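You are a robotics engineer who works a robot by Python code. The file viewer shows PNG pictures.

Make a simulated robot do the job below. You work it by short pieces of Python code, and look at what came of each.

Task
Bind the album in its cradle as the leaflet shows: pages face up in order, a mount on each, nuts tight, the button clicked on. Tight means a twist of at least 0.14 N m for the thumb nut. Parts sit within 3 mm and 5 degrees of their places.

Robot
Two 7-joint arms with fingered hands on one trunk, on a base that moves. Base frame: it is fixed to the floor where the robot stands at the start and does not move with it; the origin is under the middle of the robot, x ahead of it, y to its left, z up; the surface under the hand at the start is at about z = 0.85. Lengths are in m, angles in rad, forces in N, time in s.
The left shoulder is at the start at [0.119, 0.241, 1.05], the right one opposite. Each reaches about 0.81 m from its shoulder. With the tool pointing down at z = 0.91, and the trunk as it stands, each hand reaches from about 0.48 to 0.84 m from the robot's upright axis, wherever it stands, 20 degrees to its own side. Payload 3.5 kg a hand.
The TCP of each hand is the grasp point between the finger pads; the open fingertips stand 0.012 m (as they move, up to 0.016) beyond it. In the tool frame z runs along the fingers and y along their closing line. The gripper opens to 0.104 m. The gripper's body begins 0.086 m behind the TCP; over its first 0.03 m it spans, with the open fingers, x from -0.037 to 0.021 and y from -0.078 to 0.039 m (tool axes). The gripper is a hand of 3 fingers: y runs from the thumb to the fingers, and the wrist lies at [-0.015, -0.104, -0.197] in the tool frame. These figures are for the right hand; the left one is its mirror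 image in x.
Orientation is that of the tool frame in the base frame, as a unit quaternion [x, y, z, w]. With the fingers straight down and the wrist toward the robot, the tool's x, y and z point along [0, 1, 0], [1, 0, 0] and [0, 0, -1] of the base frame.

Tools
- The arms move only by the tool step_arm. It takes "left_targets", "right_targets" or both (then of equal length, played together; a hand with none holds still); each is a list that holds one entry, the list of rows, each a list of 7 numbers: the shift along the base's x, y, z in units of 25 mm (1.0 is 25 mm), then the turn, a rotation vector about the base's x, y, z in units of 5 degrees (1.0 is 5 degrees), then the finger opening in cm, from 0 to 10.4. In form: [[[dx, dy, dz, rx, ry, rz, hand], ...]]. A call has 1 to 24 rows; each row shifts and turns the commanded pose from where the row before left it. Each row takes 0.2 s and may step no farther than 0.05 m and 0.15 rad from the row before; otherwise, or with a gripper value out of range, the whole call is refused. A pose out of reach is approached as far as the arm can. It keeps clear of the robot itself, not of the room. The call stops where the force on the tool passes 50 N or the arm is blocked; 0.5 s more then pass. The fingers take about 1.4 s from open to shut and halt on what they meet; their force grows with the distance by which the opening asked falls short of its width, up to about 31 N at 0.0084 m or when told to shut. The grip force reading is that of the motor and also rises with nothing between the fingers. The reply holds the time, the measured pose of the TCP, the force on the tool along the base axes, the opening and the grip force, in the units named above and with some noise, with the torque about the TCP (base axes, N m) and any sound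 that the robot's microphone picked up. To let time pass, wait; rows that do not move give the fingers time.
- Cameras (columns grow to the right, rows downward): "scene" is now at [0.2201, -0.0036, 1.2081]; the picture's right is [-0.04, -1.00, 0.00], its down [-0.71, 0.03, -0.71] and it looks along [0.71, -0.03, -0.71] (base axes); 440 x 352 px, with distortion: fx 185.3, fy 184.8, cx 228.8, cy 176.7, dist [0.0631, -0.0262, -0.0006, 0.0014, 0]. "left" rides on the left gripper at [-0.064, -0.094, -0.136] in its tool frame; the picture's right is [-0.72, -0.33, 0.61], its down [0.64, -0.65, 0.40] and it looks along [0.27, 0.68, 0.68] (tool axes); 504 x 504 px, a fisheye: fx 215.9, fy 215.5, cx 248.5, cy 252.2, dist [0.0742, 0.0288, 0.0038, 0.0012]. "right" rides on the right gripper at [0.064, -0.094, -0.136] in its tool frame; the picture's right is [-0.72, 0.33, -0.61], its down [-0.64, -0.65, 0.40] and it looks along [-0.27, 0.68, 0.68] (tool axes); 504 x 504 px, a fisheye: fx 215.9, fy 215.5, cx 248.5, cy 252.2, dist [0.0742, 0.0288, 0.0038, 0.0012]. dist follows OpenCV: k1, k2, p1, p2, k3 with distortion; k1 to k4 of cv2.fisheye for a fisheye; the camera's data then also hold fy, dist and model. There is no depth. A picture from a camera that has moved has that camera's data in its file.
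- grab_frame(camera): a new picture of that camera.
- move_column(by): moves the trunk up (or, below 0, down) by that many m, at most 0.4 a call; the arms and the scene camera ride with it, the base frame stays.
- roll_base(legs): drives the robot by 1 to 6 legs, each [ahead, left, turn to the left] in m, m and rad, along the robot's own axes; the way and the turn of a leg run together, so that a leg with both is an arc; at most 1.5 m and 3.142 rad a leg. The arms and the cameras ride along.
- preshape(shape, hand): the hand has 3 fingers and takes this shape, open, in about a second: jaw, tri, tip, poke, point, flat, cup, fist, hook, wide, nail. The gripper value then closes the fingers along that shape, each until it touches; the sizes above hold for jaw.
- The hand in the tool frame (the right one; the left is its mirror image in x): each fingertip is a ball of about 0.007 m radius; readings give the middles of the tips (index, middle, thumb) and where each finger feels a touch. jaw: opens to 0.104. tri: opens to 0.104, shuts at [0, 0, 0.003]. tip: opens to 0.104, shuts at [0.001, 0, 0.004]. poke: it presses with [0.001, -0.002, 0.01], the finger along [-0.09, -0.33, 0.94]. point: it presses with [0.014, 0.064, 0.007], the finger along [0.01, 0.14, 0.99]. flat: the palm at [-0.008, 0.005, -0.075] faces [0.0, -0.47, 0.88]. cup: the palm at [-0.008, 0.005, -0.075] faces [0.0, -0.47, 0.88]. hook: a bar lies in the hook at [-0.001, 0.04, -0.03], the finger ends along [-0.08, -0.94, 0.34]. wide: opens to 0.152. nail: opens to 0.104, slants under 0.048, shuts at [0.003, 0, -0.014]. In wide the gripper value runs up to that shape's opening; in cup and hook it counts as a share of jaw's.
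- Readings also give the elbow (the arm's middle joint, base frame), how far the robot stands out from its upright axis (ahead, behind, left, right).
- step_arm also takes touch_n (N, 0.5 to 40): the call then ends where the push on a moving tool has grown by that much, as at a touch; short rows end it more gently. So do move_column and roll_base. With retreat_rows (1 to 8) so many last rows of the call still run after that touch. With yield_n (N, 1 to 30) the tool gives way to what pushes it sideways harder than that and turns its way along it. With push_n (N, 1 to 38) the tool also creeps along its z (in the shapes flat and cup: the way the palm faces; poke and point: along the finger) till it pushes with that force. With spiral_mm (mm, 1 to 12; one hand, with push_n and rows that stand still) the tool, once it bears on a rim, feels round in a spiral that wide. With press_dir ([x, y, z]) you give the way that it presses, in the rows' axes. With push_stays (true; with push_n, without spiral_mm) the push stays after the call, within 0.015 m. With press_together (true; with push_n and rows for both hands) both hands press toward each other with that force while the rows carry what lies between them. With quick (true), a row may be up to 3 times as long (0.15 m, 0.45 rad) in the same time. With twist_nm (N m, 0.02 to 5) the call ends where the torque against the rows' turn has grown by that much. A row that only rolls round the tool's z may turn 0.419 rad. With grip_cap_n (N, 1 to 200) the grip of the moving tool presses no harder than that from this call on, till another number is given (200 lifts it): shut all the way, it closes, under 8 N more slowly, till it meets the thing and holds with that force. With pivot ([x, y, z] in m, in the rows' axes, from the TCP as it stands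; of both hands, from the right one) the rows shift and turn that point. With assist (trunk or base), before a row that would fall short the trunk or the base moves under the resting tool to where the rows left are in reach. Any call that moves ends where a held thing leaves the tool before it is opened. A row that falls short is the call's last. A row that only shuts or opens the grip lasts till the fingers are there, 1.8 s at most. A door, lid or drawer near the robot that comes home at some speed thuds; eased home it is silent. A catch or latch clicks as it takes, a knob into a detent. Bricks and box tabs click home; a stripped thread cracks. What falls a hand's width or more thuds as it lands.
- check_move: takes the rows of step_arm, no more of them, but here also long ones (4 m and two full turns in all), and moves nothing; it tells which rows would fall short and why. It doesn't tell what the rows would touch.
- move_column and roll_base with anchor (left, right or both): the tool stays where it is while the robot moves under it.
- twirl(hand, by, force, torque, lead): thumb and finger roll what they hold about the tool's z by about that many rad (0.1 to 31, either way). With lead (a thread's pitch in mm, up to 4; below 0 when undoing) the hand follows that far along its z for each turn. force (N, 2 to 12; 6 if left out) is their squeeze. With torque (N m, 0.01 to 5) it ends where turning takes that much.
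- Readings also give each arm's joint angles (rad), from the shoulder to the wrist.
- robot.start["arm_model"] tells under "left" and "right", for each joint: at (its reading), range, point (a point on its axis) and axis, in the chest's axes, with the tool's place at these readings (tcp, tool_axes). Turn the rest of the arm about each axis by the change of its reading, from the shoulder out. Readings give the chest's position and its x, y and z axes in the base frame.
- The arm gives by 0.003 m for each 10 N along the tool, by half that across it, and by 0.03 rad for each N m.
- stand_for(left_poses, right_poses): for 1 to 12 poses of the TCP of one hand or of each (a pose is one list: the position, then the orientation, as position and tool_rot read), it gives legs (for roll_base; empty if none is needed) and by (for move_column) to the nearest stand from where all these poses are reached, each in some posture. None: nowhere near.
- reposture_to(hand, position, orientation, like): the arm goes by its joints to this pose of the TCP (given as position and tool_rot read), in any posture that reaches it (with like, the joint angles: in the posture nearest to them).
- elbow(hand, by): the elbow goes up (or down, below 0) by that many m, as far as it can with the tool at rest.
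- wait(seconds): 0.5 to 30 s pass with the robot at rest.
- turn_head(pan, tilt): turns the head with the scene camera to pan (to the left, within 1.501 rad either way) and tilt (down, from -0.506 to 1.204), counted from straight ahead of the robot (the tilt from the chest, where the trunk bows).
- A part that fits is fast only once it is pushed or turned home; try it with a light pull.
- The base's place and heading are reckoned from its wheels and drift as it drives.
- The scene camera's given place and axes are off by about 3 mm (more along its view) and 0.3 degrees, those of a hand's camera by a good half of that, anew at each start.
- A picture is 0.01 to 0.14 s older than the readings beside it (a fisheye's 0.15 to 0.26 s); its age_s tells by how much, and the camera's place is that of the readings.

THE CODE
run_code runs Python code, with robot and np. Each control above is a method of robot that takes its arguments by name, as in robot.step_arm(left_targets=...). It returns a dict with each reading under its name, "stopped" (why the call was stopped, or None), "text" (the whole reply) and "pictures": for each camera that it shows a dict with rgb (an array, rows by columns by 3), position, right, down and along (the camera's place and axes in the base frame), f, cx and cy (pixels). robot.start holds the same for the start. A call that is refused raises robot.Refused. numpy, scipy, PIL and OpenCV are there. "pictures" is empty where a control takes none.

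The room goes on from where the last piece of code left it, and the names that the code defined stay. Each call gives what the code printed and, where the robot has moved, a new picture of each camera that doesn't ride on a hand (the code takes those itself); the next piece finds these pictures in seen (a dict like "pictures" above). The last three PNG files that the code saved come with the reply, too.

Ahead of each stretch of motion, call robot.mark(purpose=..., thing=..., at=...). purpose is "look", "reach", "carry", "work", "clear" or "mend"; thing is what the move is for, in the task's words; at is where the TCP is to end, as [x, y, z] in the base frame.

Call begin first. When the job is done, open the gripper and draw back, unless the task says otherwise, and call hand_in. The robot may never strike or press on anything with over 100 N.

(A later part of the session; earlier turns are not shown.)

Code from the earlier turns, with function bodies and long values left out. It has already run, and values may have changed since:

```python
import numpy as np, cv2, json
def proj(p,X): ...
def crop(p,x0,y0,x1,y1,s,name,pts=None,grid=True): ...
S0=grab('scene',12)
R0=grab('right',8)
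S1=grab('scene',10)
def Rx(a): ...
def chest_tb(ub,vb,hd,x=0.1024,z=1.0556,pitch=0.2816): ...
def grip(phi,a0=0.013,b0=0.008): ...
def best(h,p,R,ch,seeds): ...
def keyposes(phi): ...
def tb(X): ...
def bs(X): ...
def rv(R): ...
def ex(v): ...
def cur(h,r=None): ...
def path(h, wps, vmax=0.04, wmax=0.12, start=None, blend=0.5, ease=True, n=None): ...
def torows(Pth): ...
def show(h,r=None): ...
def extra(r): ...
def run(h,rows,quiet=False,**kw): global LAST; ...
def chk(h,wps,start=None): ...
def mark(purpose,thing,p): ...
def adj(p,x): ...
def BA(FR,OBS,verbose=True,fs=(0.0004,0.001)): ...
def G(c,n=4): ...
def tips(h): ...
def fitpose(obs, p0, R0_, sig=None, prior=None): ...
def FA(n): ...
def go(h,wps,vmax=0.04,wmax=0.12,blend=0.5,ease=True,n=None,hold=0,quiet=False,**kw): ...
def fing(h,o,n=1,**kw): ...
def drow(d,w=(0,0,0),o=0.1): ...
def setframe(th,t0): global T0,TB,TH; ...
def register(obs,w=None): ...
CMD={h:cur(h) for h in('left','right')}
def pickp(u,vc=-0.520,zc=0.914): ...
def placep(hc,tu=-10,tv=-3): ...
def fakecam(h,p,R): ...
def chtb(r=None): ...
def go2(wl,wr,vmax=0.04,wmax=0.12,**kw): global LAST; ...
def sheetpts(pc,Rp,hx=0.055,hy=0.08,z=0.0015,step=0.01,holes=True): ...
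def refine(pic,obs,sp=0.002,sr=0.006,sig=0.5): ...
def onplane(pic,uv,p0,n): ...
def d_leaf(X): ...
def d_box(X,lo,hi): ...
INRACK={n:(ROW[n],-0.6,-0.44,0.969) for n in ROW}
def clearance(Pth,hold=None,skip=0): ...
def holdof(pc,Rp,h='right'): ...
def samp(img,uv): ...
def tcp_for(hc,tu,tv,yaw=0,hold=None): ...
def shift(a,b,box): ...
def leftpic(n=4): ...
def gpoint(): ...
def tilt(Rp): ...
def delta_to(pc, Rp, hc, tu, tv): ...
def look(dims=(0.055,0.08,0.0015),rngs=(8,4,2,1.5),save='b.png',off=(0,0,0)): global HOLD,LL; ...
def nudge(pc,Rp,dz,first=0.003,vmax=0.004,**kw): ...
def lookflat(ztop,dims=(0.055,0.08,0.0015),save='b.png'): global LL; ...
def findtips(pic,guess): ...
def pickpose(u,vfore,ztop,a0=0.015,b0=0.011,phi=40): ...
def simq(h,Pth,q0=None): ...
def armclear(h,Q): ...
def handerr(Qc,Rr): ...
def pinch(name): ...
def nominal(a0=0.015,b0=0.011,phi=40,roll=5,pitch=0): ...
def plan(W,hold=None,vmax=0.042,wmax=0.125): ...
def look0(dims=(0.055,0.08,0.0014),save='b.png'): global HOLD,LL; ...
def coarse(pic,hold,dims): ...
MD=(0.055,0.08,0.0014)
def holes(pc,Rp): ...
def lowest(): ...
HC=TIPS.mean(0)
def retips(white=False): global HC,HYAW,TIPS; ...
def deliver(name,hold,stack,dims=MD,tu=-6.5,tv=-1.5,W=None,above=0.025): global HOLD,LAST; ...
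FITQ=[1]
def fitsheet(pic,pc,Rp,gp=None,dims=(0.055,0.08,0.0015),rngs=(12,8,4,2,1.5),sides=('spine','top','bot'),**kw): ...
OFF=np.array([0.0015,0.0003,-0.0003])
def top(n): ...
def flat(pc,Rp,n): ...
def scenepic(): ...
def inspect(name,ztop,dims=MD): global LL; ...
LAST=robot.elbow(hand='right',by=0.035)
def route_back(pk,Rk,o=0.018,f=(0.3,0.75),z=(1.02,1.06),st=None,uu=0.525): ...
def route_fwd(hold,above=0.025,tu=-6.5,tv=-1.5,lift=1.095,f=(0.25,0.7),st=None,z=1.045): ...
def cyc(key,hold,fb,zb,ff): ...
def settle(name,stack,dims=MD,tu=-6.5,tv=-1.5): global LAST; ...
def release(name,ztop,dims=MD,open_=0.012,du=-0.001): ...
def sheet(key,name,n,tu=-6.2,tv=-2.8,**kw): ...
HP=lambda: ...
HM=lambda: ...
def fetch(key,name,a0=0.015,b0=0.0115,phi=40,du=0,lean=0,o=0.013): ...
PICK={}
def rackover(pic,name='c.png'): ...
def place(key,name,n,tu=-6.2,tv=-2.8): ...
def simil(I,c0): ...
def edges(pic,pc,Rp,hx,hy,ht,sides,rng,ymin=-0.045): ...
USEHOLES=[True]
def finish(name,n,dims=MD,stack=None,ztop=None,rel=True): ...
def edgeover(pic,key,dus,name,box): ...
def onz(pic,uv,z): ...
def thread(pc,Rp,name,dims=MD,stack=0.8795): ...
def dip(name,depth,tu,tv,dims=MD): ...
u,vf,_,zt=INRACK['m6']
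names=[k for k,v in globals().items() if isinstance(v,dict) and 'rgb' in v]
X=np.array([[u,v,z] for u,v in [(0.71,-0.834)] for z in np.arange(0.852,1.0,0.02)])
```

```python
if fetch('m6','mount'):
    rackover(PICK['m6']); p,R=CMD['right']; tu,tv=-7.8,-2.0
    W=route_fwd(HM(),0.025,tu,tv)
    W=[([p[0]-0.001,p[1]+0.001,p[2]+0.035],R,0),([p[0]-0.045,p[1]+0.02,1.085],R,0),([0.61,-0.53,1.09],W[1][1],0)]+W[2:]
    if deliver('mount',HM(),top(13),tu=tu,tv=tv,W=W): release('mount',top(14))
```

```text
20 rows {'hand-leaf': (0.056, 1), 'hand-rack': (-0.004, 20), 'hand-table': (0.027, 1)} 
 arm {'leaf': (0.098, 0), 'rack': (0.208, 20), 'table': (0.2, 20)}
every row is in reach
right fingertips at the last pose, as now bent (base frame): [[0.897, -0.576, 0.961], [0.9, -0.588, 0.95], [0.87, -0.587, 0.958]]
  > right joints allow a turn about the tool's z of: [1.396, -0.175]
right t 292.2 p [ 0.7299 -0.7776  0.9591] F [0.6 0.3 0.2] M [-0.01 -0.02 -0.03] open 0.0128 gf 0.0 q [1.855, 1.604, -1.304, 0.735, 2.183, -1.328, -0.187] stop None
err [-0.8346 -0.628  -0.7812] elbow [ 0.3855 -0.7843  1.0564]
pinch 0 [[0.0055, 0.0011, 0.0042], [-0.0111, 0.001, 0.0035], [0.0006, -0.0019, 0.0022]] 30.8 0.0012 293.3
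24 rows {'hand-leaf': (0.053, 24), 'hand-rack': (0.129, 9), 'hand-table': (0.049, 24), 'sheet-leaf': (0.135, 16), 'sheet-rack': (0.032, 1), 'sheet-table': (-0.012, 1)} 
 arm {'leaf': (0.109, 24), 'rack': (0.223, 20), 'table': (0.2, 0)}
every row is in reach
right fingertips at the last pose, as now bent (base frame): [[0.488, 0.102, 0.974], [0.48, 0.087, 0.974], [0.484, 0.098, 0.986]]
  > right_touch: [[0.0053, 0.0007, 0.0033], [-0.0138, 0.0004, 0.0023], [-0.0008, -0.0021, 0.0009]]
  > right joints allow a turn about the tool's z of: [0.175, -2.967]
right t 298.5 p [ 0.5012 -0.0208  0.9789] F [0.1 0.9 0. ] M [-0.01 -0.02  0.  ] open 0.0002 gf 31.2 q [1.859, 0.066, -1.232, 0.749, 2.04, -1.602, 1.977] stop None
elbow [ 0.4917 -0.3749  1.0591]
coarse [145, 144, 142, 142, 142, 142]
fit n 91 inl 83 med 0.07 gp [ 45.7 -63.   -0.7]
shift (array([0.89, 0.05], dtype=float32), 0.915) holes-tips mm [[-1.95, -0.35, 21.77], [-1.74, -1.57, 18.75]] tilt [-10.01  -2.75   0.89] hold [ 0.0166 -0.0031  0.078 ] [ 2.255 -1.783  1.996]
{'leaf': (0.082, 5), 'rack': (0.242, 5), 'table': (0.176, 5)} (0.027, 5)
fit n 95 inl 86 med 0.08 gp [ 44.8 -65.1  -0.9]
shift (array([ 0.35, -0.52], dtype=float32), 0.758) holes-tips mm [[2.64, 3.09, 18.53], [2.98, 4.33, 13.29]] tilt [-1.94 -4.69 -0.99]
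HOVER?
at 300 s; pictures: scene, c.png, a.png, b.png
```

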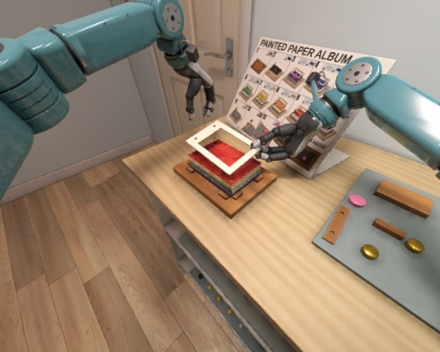

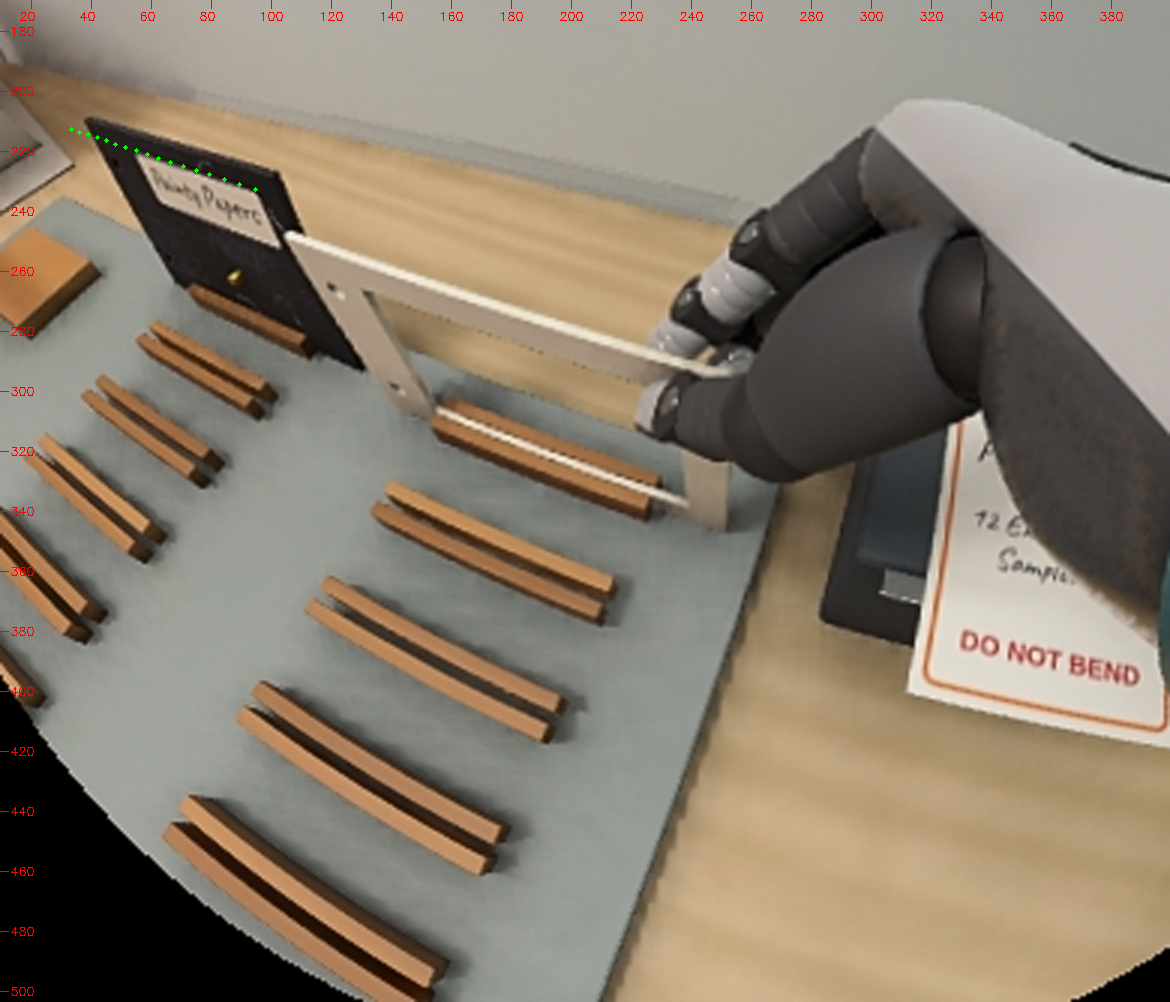

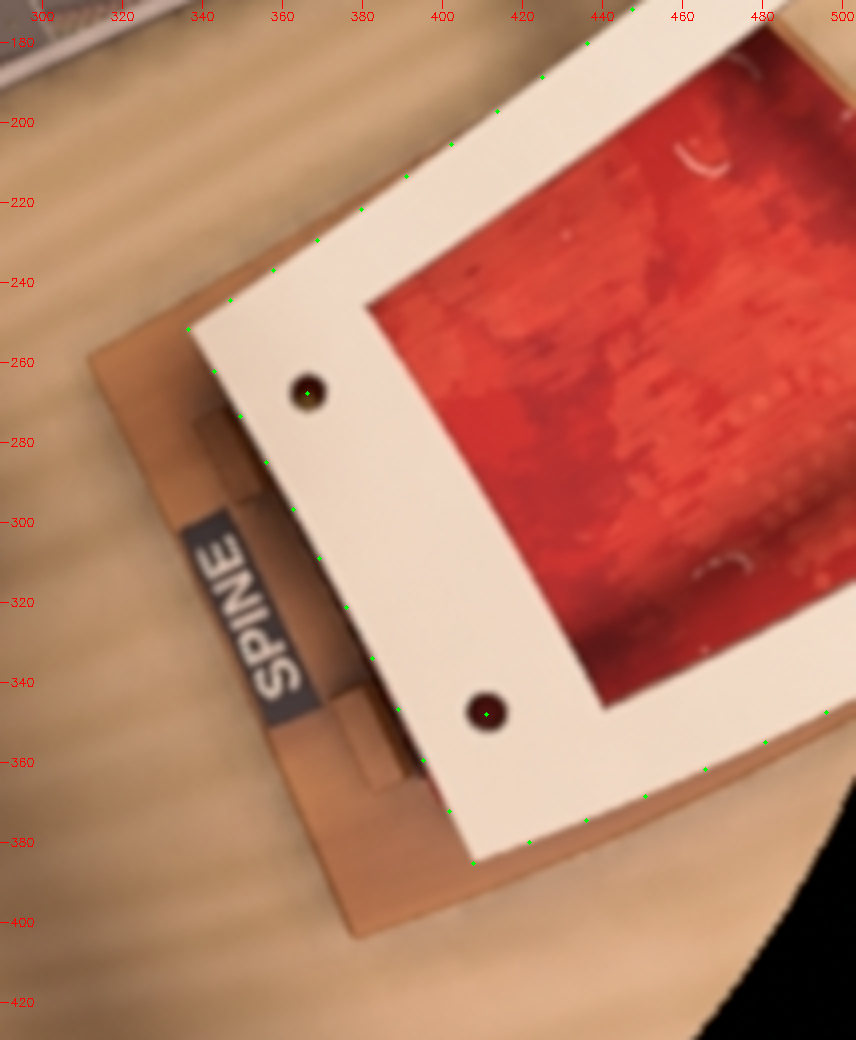

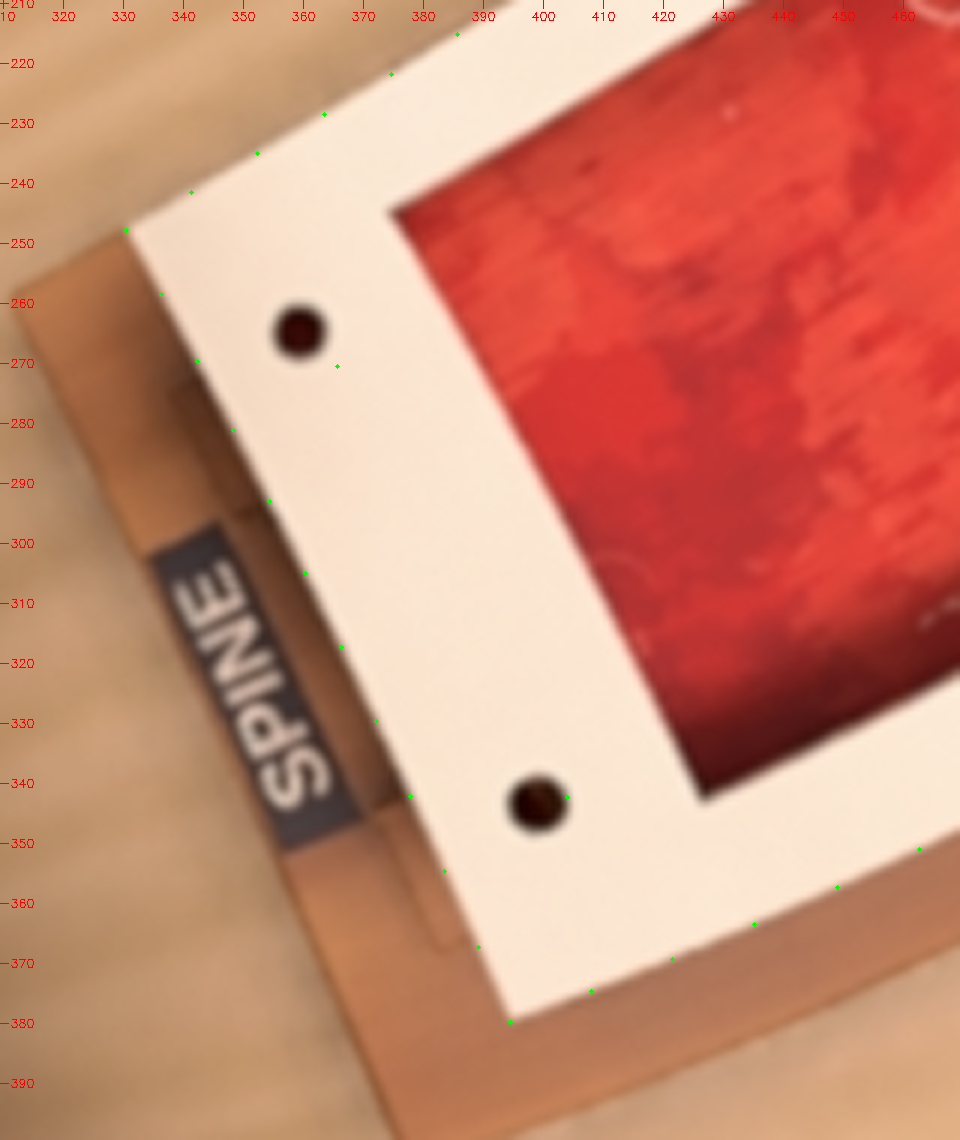

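```python
show('right'); print(LAST.get('right_touch'), cur('right')[0]-CMD['right'][0], np.degrees(rv(cur('right')[1]@CMD['right'][1].T)))
if settle('mount',top(13),MD,-7.8,-2.0): release('mount',top(14))
```

```text
right t 299.6 p [ 0.5007 -0.0218  0.9577] F [-0.3 -0.1 -0.2] M [-0.01  0.   -0.01] open 0.0002 gf 30.7 q [1.812, 0.113, -1.265, 0.826, 2.066, -1.525, 1.963] stop None
[[0.0048, -0.0016, 0.0027], [-0.0073, 0.0018, 0.0035], [-0.0002, -0.0013, 0.0022]] [-0.0009  0.0002  0.0002] [-0.2091  0.0165  0.3685]
coarse [142, 142, 142, 141, 141, 139]
fit n 95 inl 87 med 0.08 gp [ 44.5 -65.1  -1.5]
shift (array([0.72, 0.14], dtype=float32), 0.825) holes-tips mm [[3.06, 3.08, 19.06], [3.45, 4.36, 13.29]] tilt [-1.97 -5.17 -1.04] hold [ 0.0215 -0.0082  0.0774] [ 3.7926  0.4322 -4.4285]
{'leaf': (0.078, 6), 'rack': (0.25, 0), 'table': (0.192, 6)} (0.023, 6)
fit n 92 inl 87 med 0.1 gp [ 45.8 -63.6  -2. ]
shift (array([0.86, 0.03], dtype=float32), 0.923) holes-tips mm [[-4.54, -1.31, 22.06], [-4.16, -2.41, 16.43]] tilt [-0.47 -5.04  1.23]
HOVER?
at 301 s; pictures: scene, a.png, b.png
```

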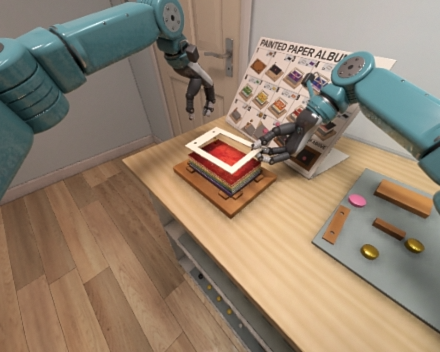

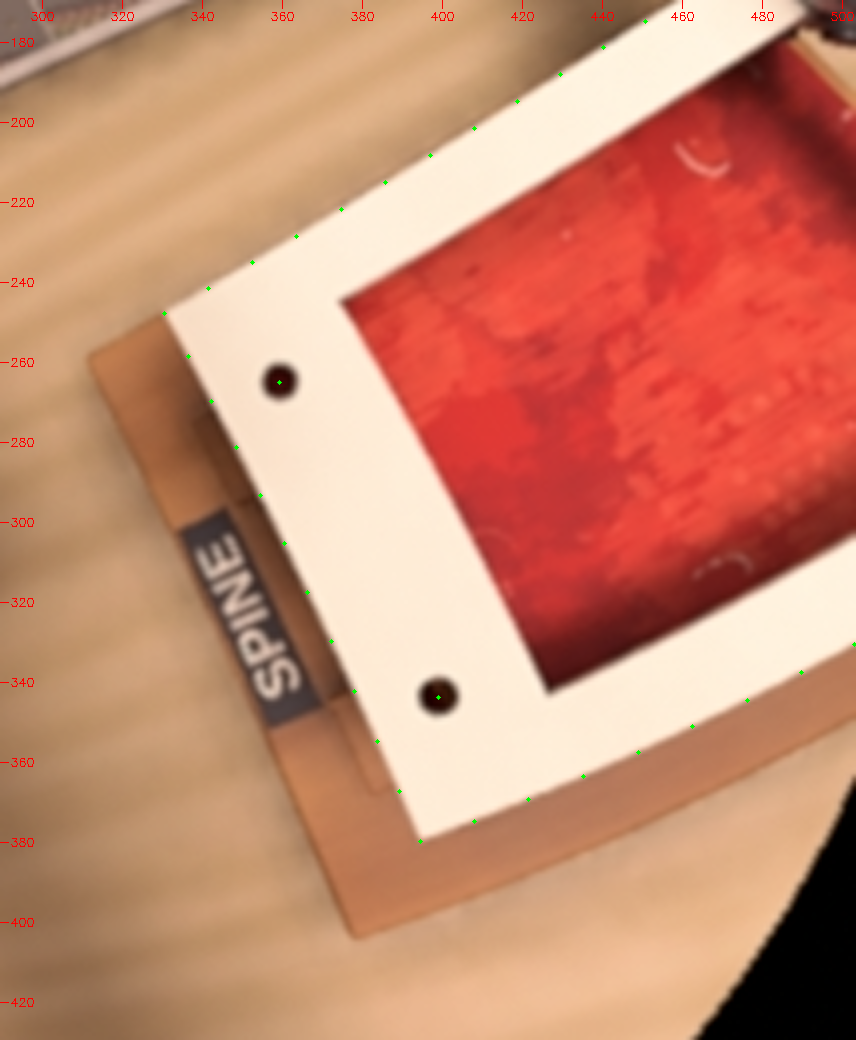

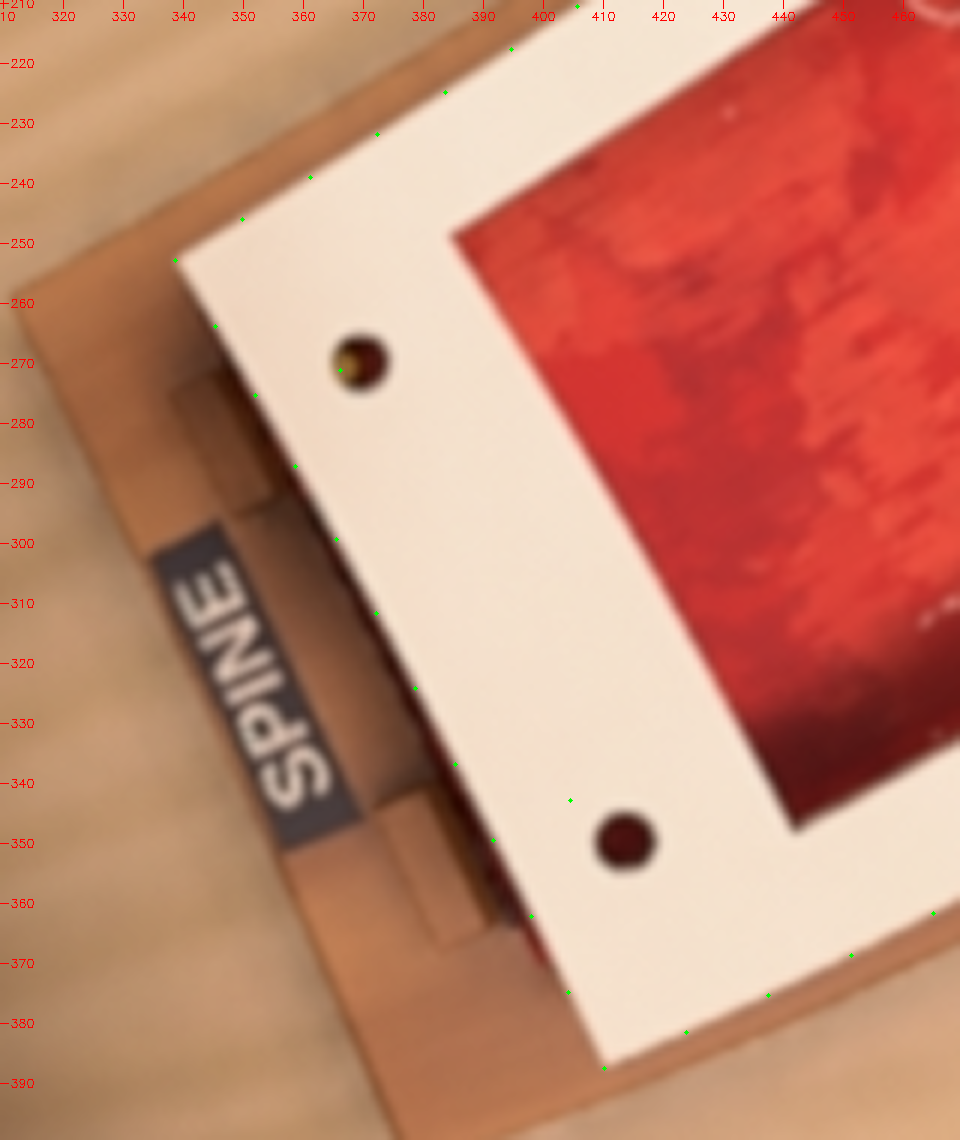

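```python
show('right'); print(LAST.get('right_touch'),tips('right')); print([k for k in LAST if k.startswith('right')])
Q=G('right',2); crop(Q,80,190,340,430,4,'c.png')
S=G('scene',3); crop(S,175,105,305,205,8,'a.png')
pc,Rp=look0(MD,'b.png')
```

```text
right t 300.7 p [ 0.4997 -0.0241  0.9569] F [-0.3  0.6  0.3] M [-0.02 -0.01 -0.02] open 0.0002 gf 31.2 q [1.852, 0.007, -1.276, 0.606, 2.084, -1.674, 1.93] stop None
[[0.0051, -0.0009, 0.0029], [-0.0116, 0.0024, 0.0034], [-0.0019, -0.0015, 0.0016]] [[ 0.5008 -0.0194  0.9525]
 [ 0.4893 -0.0326  0.9521]
 [ 0.496  -0.0234  0.9643]]
['right_position', 'right_tool_rot', 'right_contact_force', 'right_moment', 'right_opening', 'right_finger_force', 'right_shape', 'right_fingertips', 'right_touch', 'right_joint angles', 'right_elbow', "right joints allow a turn about the tool's z of"]
coarse [145, 144, 144, 144, 143, 142]
fit n 92 inl 87 med 0.09 gp [ 45.8 -63.6  -1.9]
shift (array([0.86, 0.02], dtype=float32), 0.922) holes-tips mm [[-4.54, -1.31, 22.08], [-4.15, -2.4, 16.47]] tilt [-0.43 -5.03  1.22] hold [ 0.0181 -0.0141  0.0769] [  6.2981   0.3983 -11.7975]
at 301 s; pictures: c.png, a.png, b.png
```

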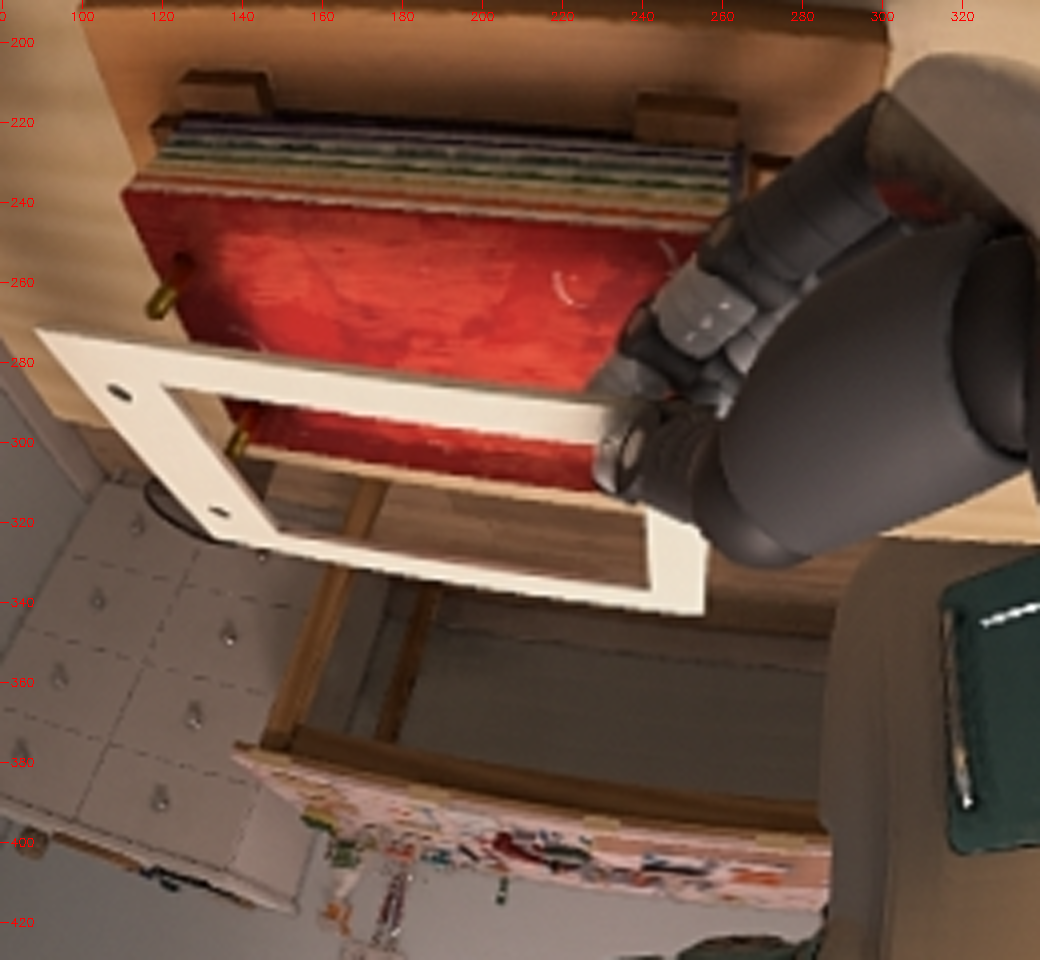

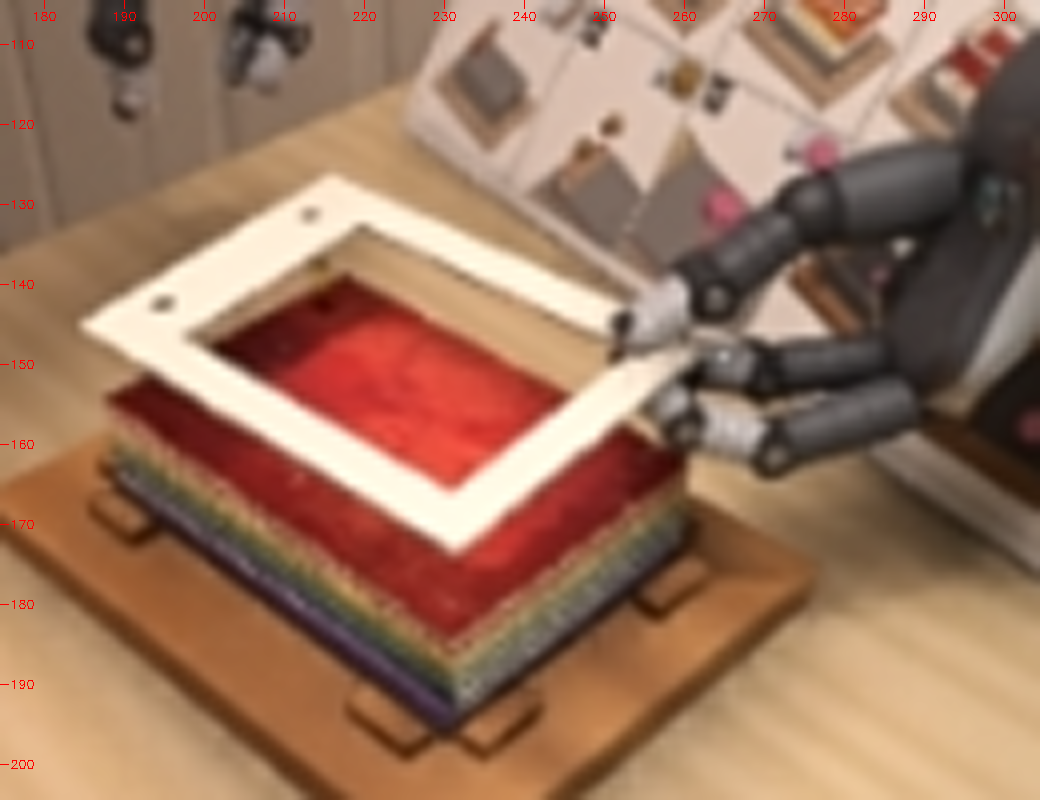

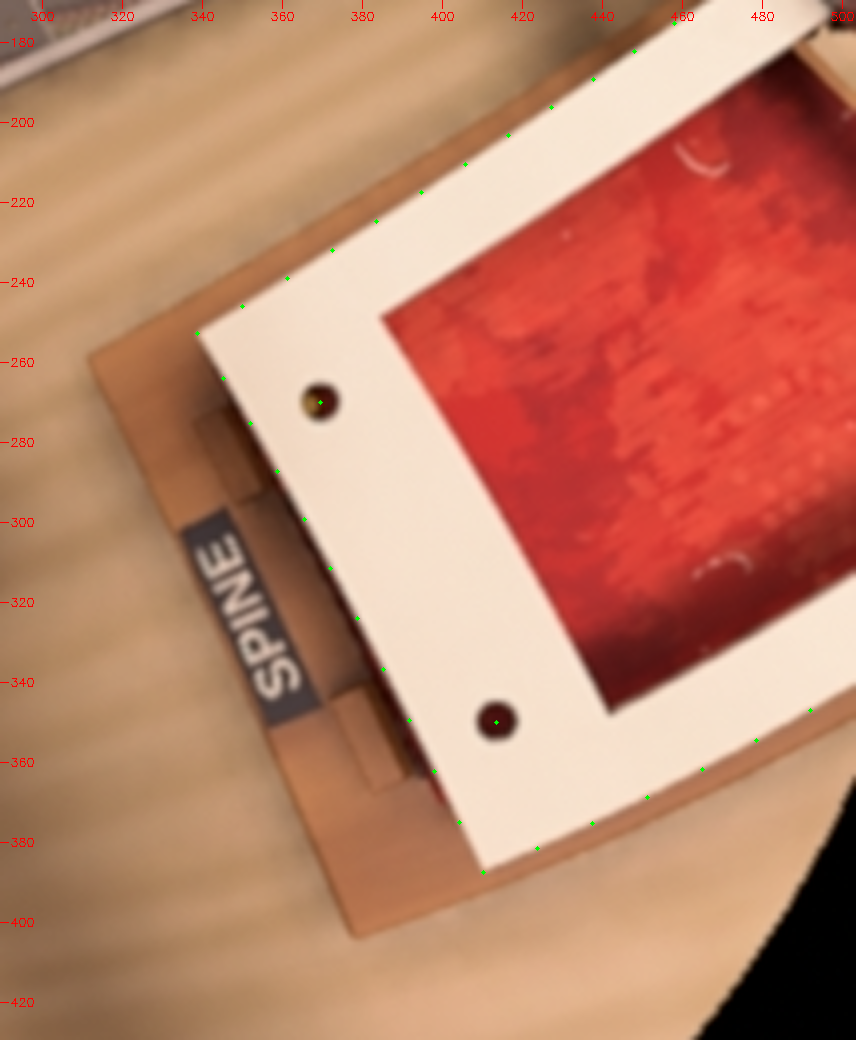

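```python
LAST=robot.wait(seconds=1.0); show('right'); print(LAST.get('right_touch'))
pc,Rp=look0(MD,'b.png')
```

```text
right t 301.7 p [ 0.4997 -0.024   0.9568] F [0.5 0.7 0.2] M [ 0.02 -0.03  0.  ] open 0.0002 gf 30.8 q [1.852, 0.007, -1.278, 0.607, 2.084, -1.674, 1.93] stop None
[[0.0045, 0.0, 0.0031], [-0.0143, 0.0011, 0.0026], [-0.0017, -0.0014, 0.0017]]
coarse [144, 141, 141, 141, 137, 136]
fit n 90 inl 81 med 0.07 gp [ 46.7 -63.   -2.1]
shift (array([0.8 , 0.18], dtype=float32), 0.947) holes-tips mm [[-10.46, -3.9, 4.07], [-10.2, -7.25, 6.18]] tilt [-9.18  1.92  3.59] hold [ 0.0144 -0.0101  0.0784] [ 5.7362 -2.7494 -1.0504]
at 302 s; pictures: scene, b.png
```

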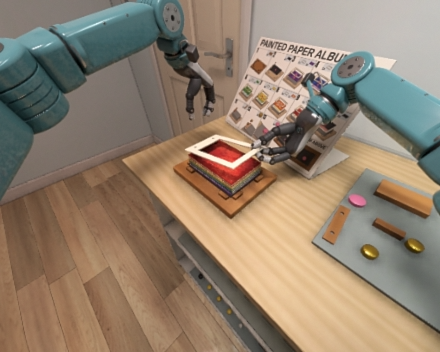

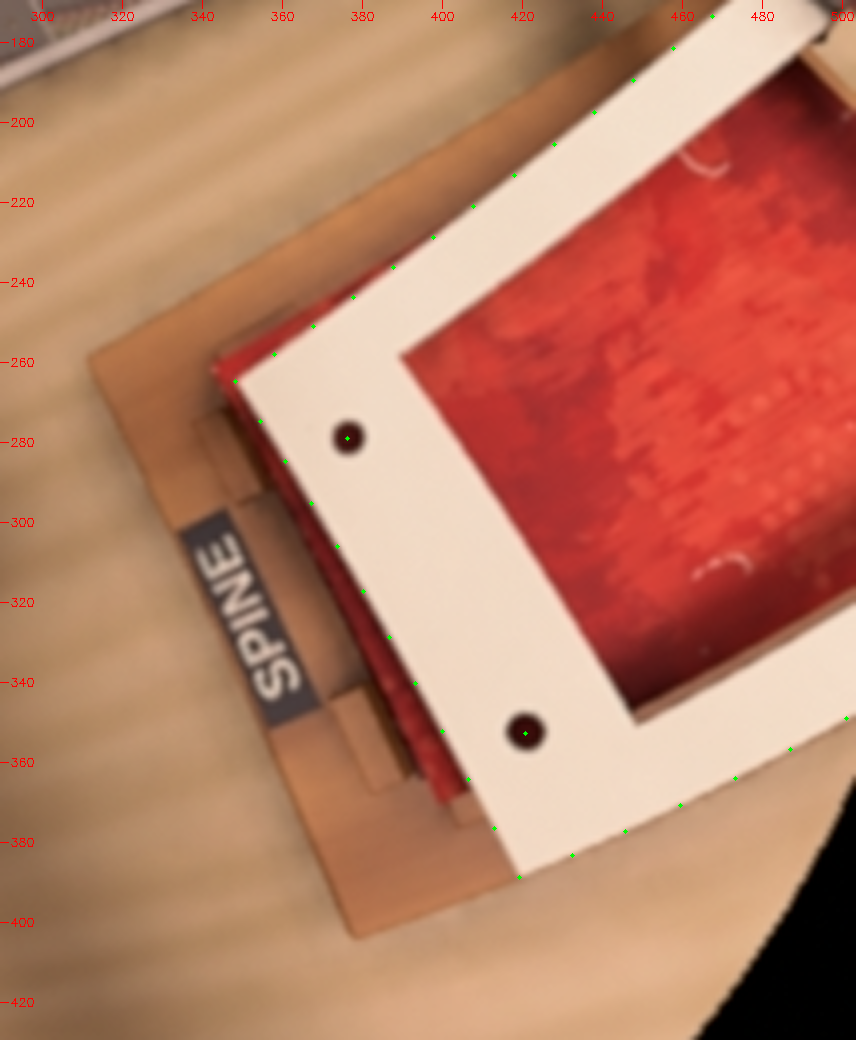

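```python
mark('mend','mount',CMD['right'][0])
fing('right',0.0,4,quiet=True,grip_cap_n=16); show('right'); print(LAST.get('right_touch'))
pc,Rp=look0(MD,'b.png')
LAST=robot.wait(seconds=0.7); show('right'); print(LAST.get('right_touch'))
pc,Rp=look0(MD,'b.png')
```

```text
right t 302.9 p [ 0.4998 -0.0239  0.9568] F [ 0.5 -0.1 -0.2] M [ 0.03 -0.04  0.01] open 0.0002 gf 16.6 q [1.852, 0.007, -1.276, 0.607, 2.084, -1.672, 1.93] stop None
[[0.0051, -0.0001, 0.0028], [-0.0107, 0.0006, 0.0038], [0.0004, -0.0029, 0.0027]]
coarse [145, 145, 144, 141, 140, 140]
fit n 92 inl 86 med 0.06 gp [ 46.3 -63.4  -3.1]
shift (array([0.79, 0.15], dtype=float32), 0.942) holes-tips mm [[-4.8, -2.6, 3.6], [-4.64, -3.37, 5.65]] tilt [-9.76  1.87  1.29] hold [ 0.0181 -0.0107  0.0777] [ 5.669  -0.4857 -0.3394]
right t 303.6 p [ 0.4998 -0.0239  0.9567] F [-0.8 -0.4  1. ] M [ 0.05 -0.02  0.  ] open 0.0007 gf 15.9 q [1.852, 0.007, -1.276, 0.607, 2.084, -1.674, 1.93] stop None
[[0.0042, -0.0002, 0.0027], [-0.0104, 0.0, 0.0035], [-0.0002, -0.003, 0.0025]]
coarse [144, 143, 141, 141, 141, 140]
fit n 92 inl 84 med 0.06 gp [ 45.5 -64.4  -2.2]
shift (array([0.8 , 0.13], dtype=float32), 0.938) holes-tips mm [[-5.14, -1.7, 3.64], [-4.95, -2.96, 6.33]] tilt [-9.28  2.44  1.81] hold [ 0.0187 -0.0107  0.0779] [ 6.3392 -1.0192 -0.4027]
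at 304 s; pictures: scene, b.png
```

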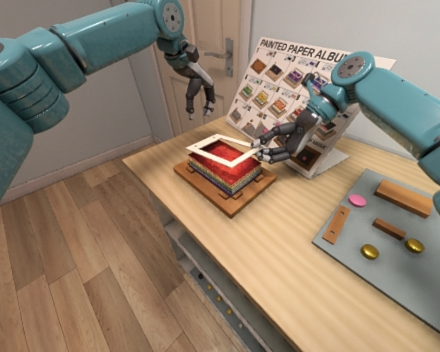

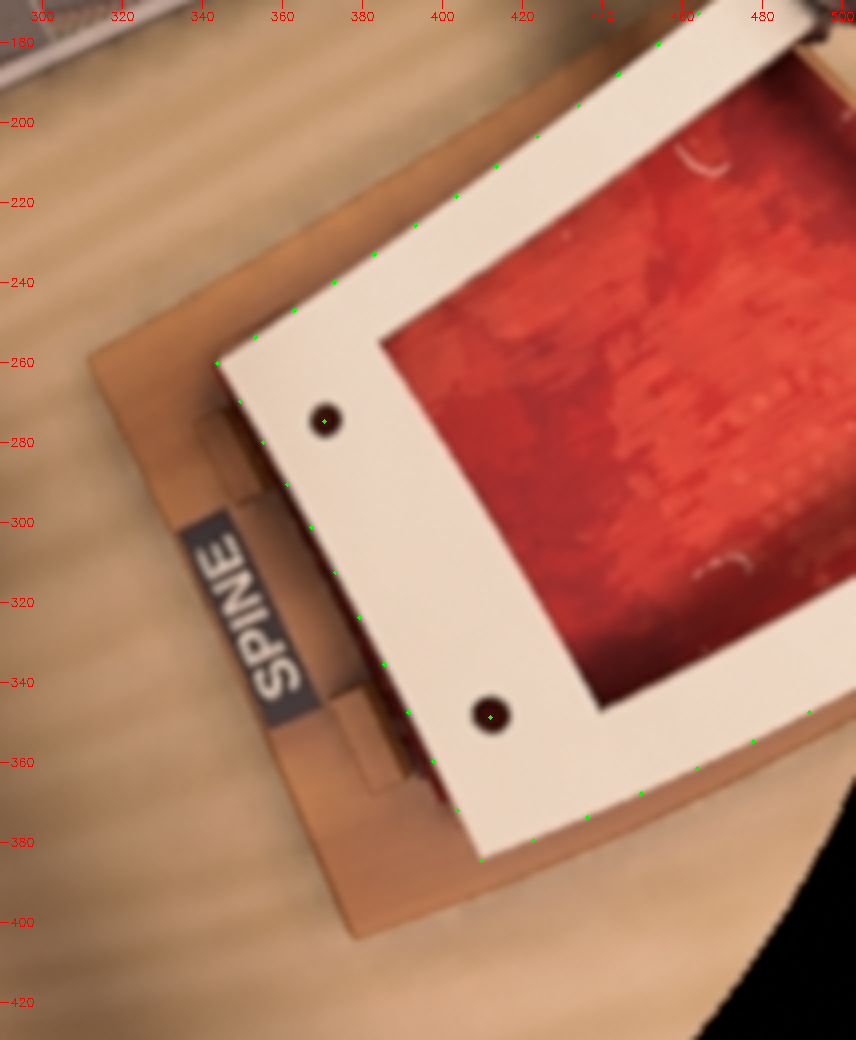

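```python
p1,R1=delta_to(pc,Rp,HC+[-0.0004,-0.0003,0.0042],-8.8,0.3)
print('move',(p1-CMD['right'][0])*1000,np.degrees(rv(R1@CMD['right'][1].T)))
mark('work','mount',p1)
go('right',[(p1,R1,0)],vmax=0.005,wmax=0.03,quiet=True)
pc,Rp=look(MD); h=holes(pc,Rp)
if FITQ[0]>0.85 and np.abs(h[:,:2]).max()<0.004 and h[:,2].max()<0.009:
    if thread(pc,Rp,'mount',MD,top(13)): release('mount',top(14))
```

```text
move [ 0.7401  0.9698 -0.4408] [ 0.4914 -2.4463 -0.851 ]
fit n 92 inl 85 med 0.08 gp [ 46.4 -66.9  -1.8]
shift (array([0.73, 0.22], dtype=float32), 0.932) holes-tips mm [[-4.36, -0.6, 3.01], [-4.2, -2.11, 4.13]] tilt [-9.36  1.02  1.8 ]
at 305 s; pictures: scene, b.png
```

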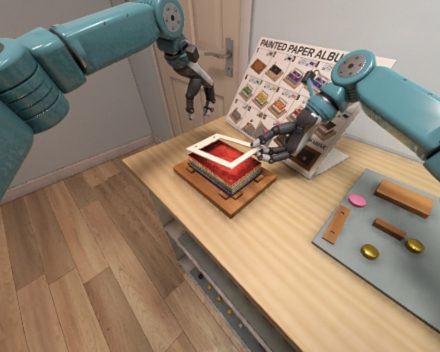

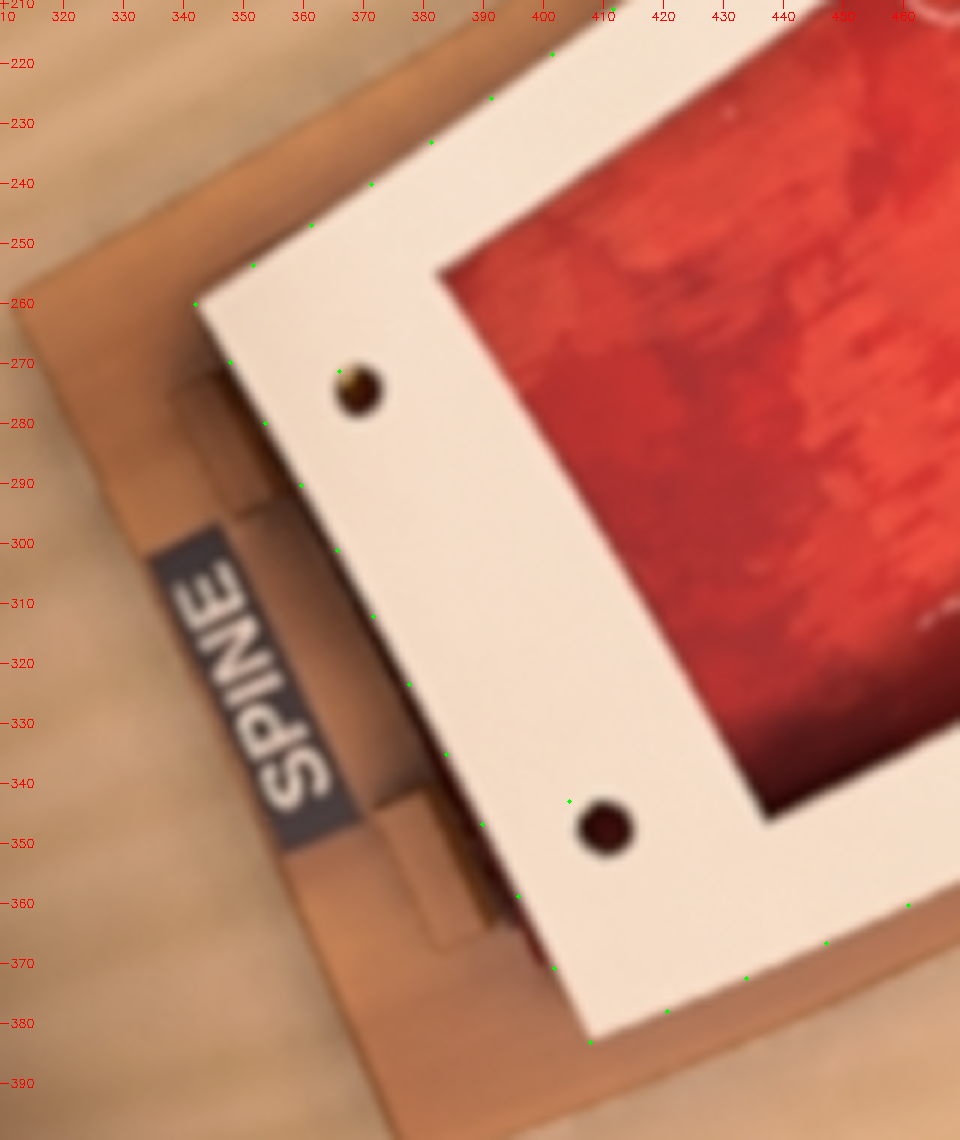

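```python
p,R=CMD['right']
go('right',[(p+[0.001,0.0005,0.005],R,0)],vmax=0.005,quiet=True); show('right'); print(LAST.get('right_touch'))
pc,Rp=look0(MD,'b.png')
```

```text
right t 305.5 p [ 0.5022 -0.0238  0.9609] F [-0.  -0.1 -0.4] M [0.   0.02 0.  ] open 0.0001 gf 16.1 q [1.862, 0.021, -1.278, 0.648, 2.065, -1.649, 1.951] stop None
[[0.0045, 0.0007, 0.003], [-0.01, 0.0002, 0.0028], [-0.0008, -0.0034, 0.0035]]
coarse [142, 141, 139, 136, 135, 134]
fit n 92 inl 87 med 0.07 gp [ 45.8 -66.4  -1.3]
shift (array([0.8 , 0.14], dtype=float32), 0.932) holes-tips mm [[-1.36, -0.36, 1.86], [-1.22, -0.89, 3.38]] tilt [-11.25   1.39   1.03] hold [ 0.0195 -0.0081  0.0798] [ 5.5315 -1.5369  1.9743]
at 306 s; pictures: scene, b.png
```

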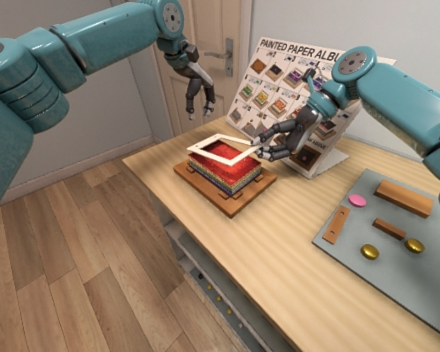

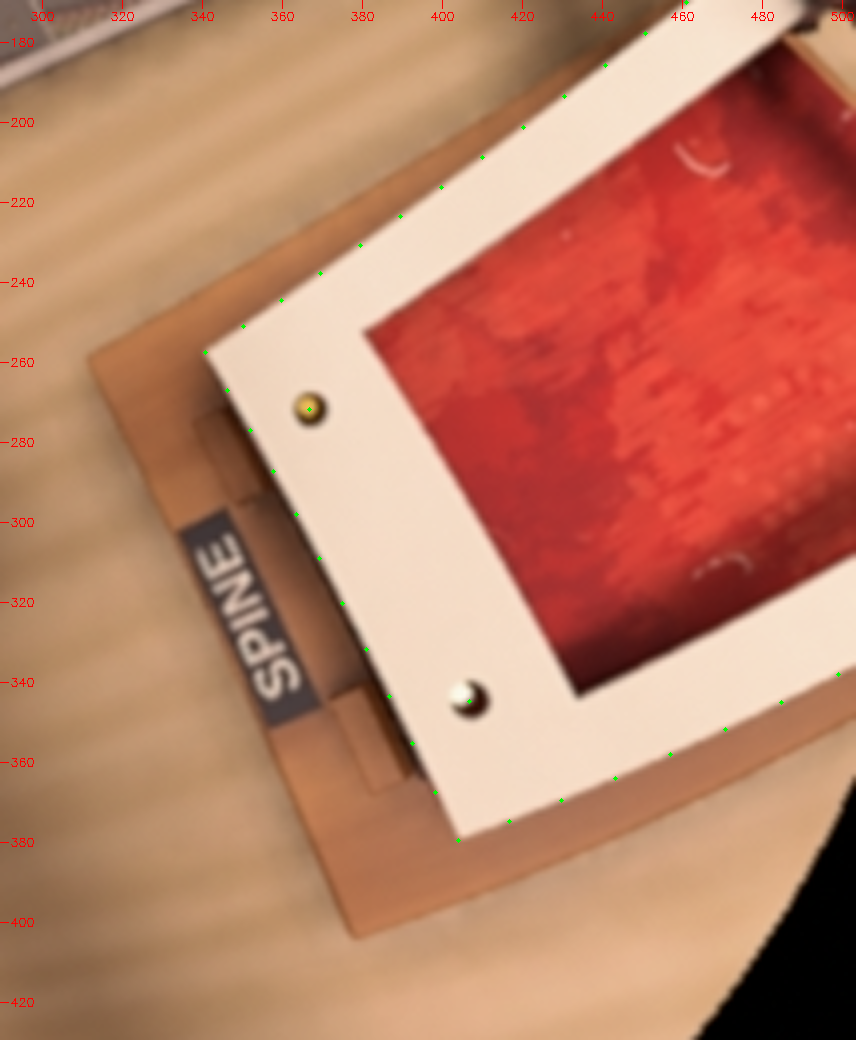

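```python
p,R=CMD['right']
mark('work','mount',p+[0.0014,0.0005,-0.011])
go('right',[(p+[0.0014,0.0005,-0.001],R,0),(p+[0.0014,0.0003,-0.011],R,0)],vmax=0.004,blend=0.2,quiet=True); show('right'); print(LAST.get('right_touch'))
USEHOLES[0]=False; pc,Rp=look(MD); USEHOLES[0]=True; print(lowest())
```

```text
right t 306.7 p [ 0.5036 -0.0231  0.9509] F [0.  0.6 0.3] M [ 0.    0.01 -0.02] open 0.0001 gf 15.7 q [1.845, 0.019, -1.279, 0.642, 2.056, -1.639, 1.937] stop None
[[0.0039, 0.0008, 0.0034], [-0.0098, 0.0005, 0.0033], [-0.0011, -0.0031, 0.0033]]
fit n 75 inl 75 med 0.06 gp [ 46.3 -65.5  -3.7]
shift (array([0.75, 0.23], dtype=float32), 0.939) holes-tips mm [[0.4, -0.2, -7.09], [0.53, -0.44, -6.18]] tilt [-11.86   0.83   0.67]
[0.9325 0.9347 0.949  0.9072 0.9099]
at 307 s; pictures: scene, b.png
```

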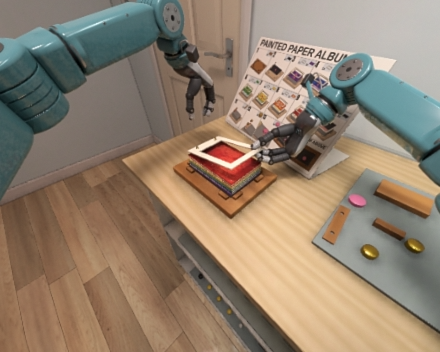

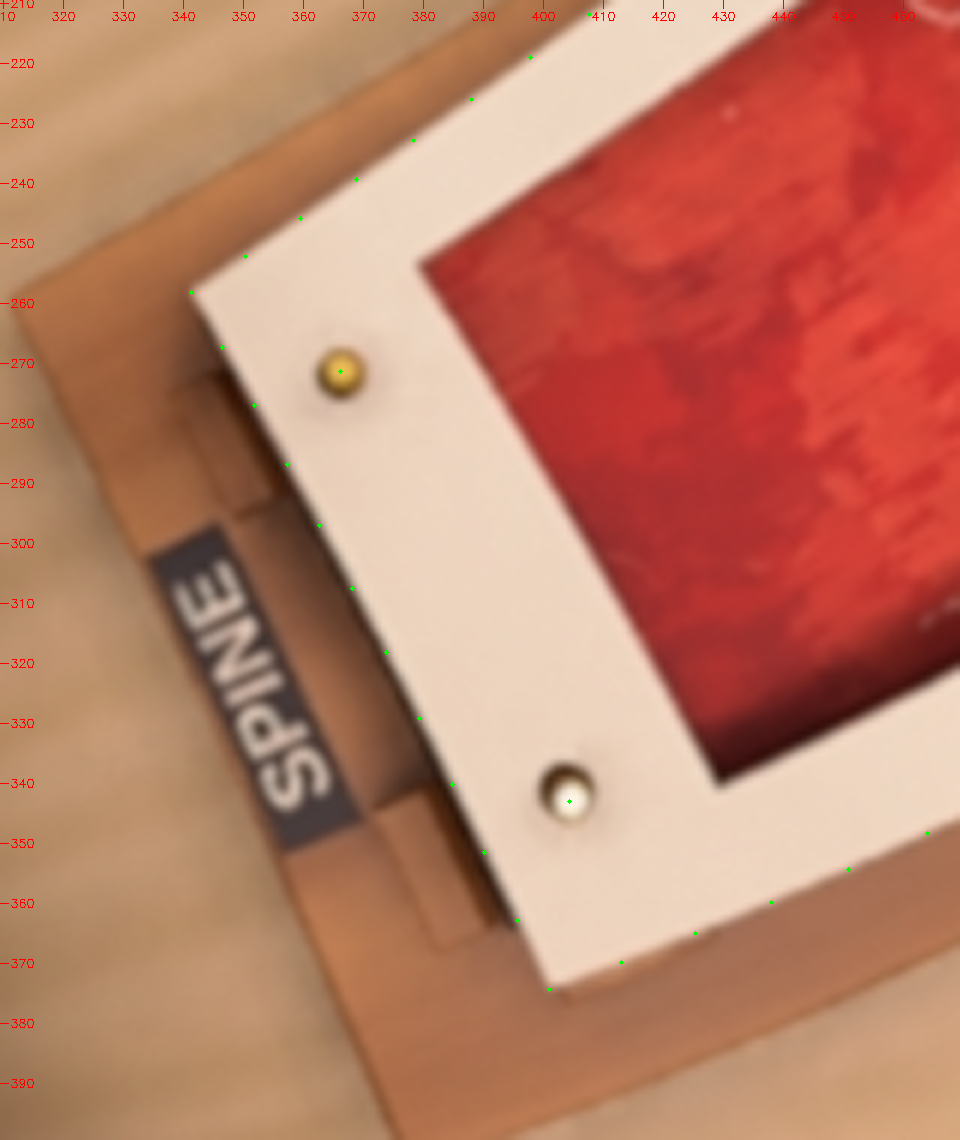

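```python
p,R=CMD['right']
go('right',[(p+[-0.0004,0.0,-0.0045],R,0)],vmax=0.005,quiet=True)
release('mount',top(14))
```

```text
> right joints allow a turn about the tool's z of: [0.349, -3.142]
right t 310.0 p [ 0.5019 -0.0579  0.9486] F [1.7 0.1 0.5] M [-0.02  0.03 -0.04] open 0.0132 gf 0.0 q [1.794, 0.202, -1.258, 0.944, 2.053, -1.597, 2.047] stop None
tips moved mm [[0.28, -0.53], [0.11, -0.47]] span 64.29
at 310 s; pictures: scene, b.png, a.png
```

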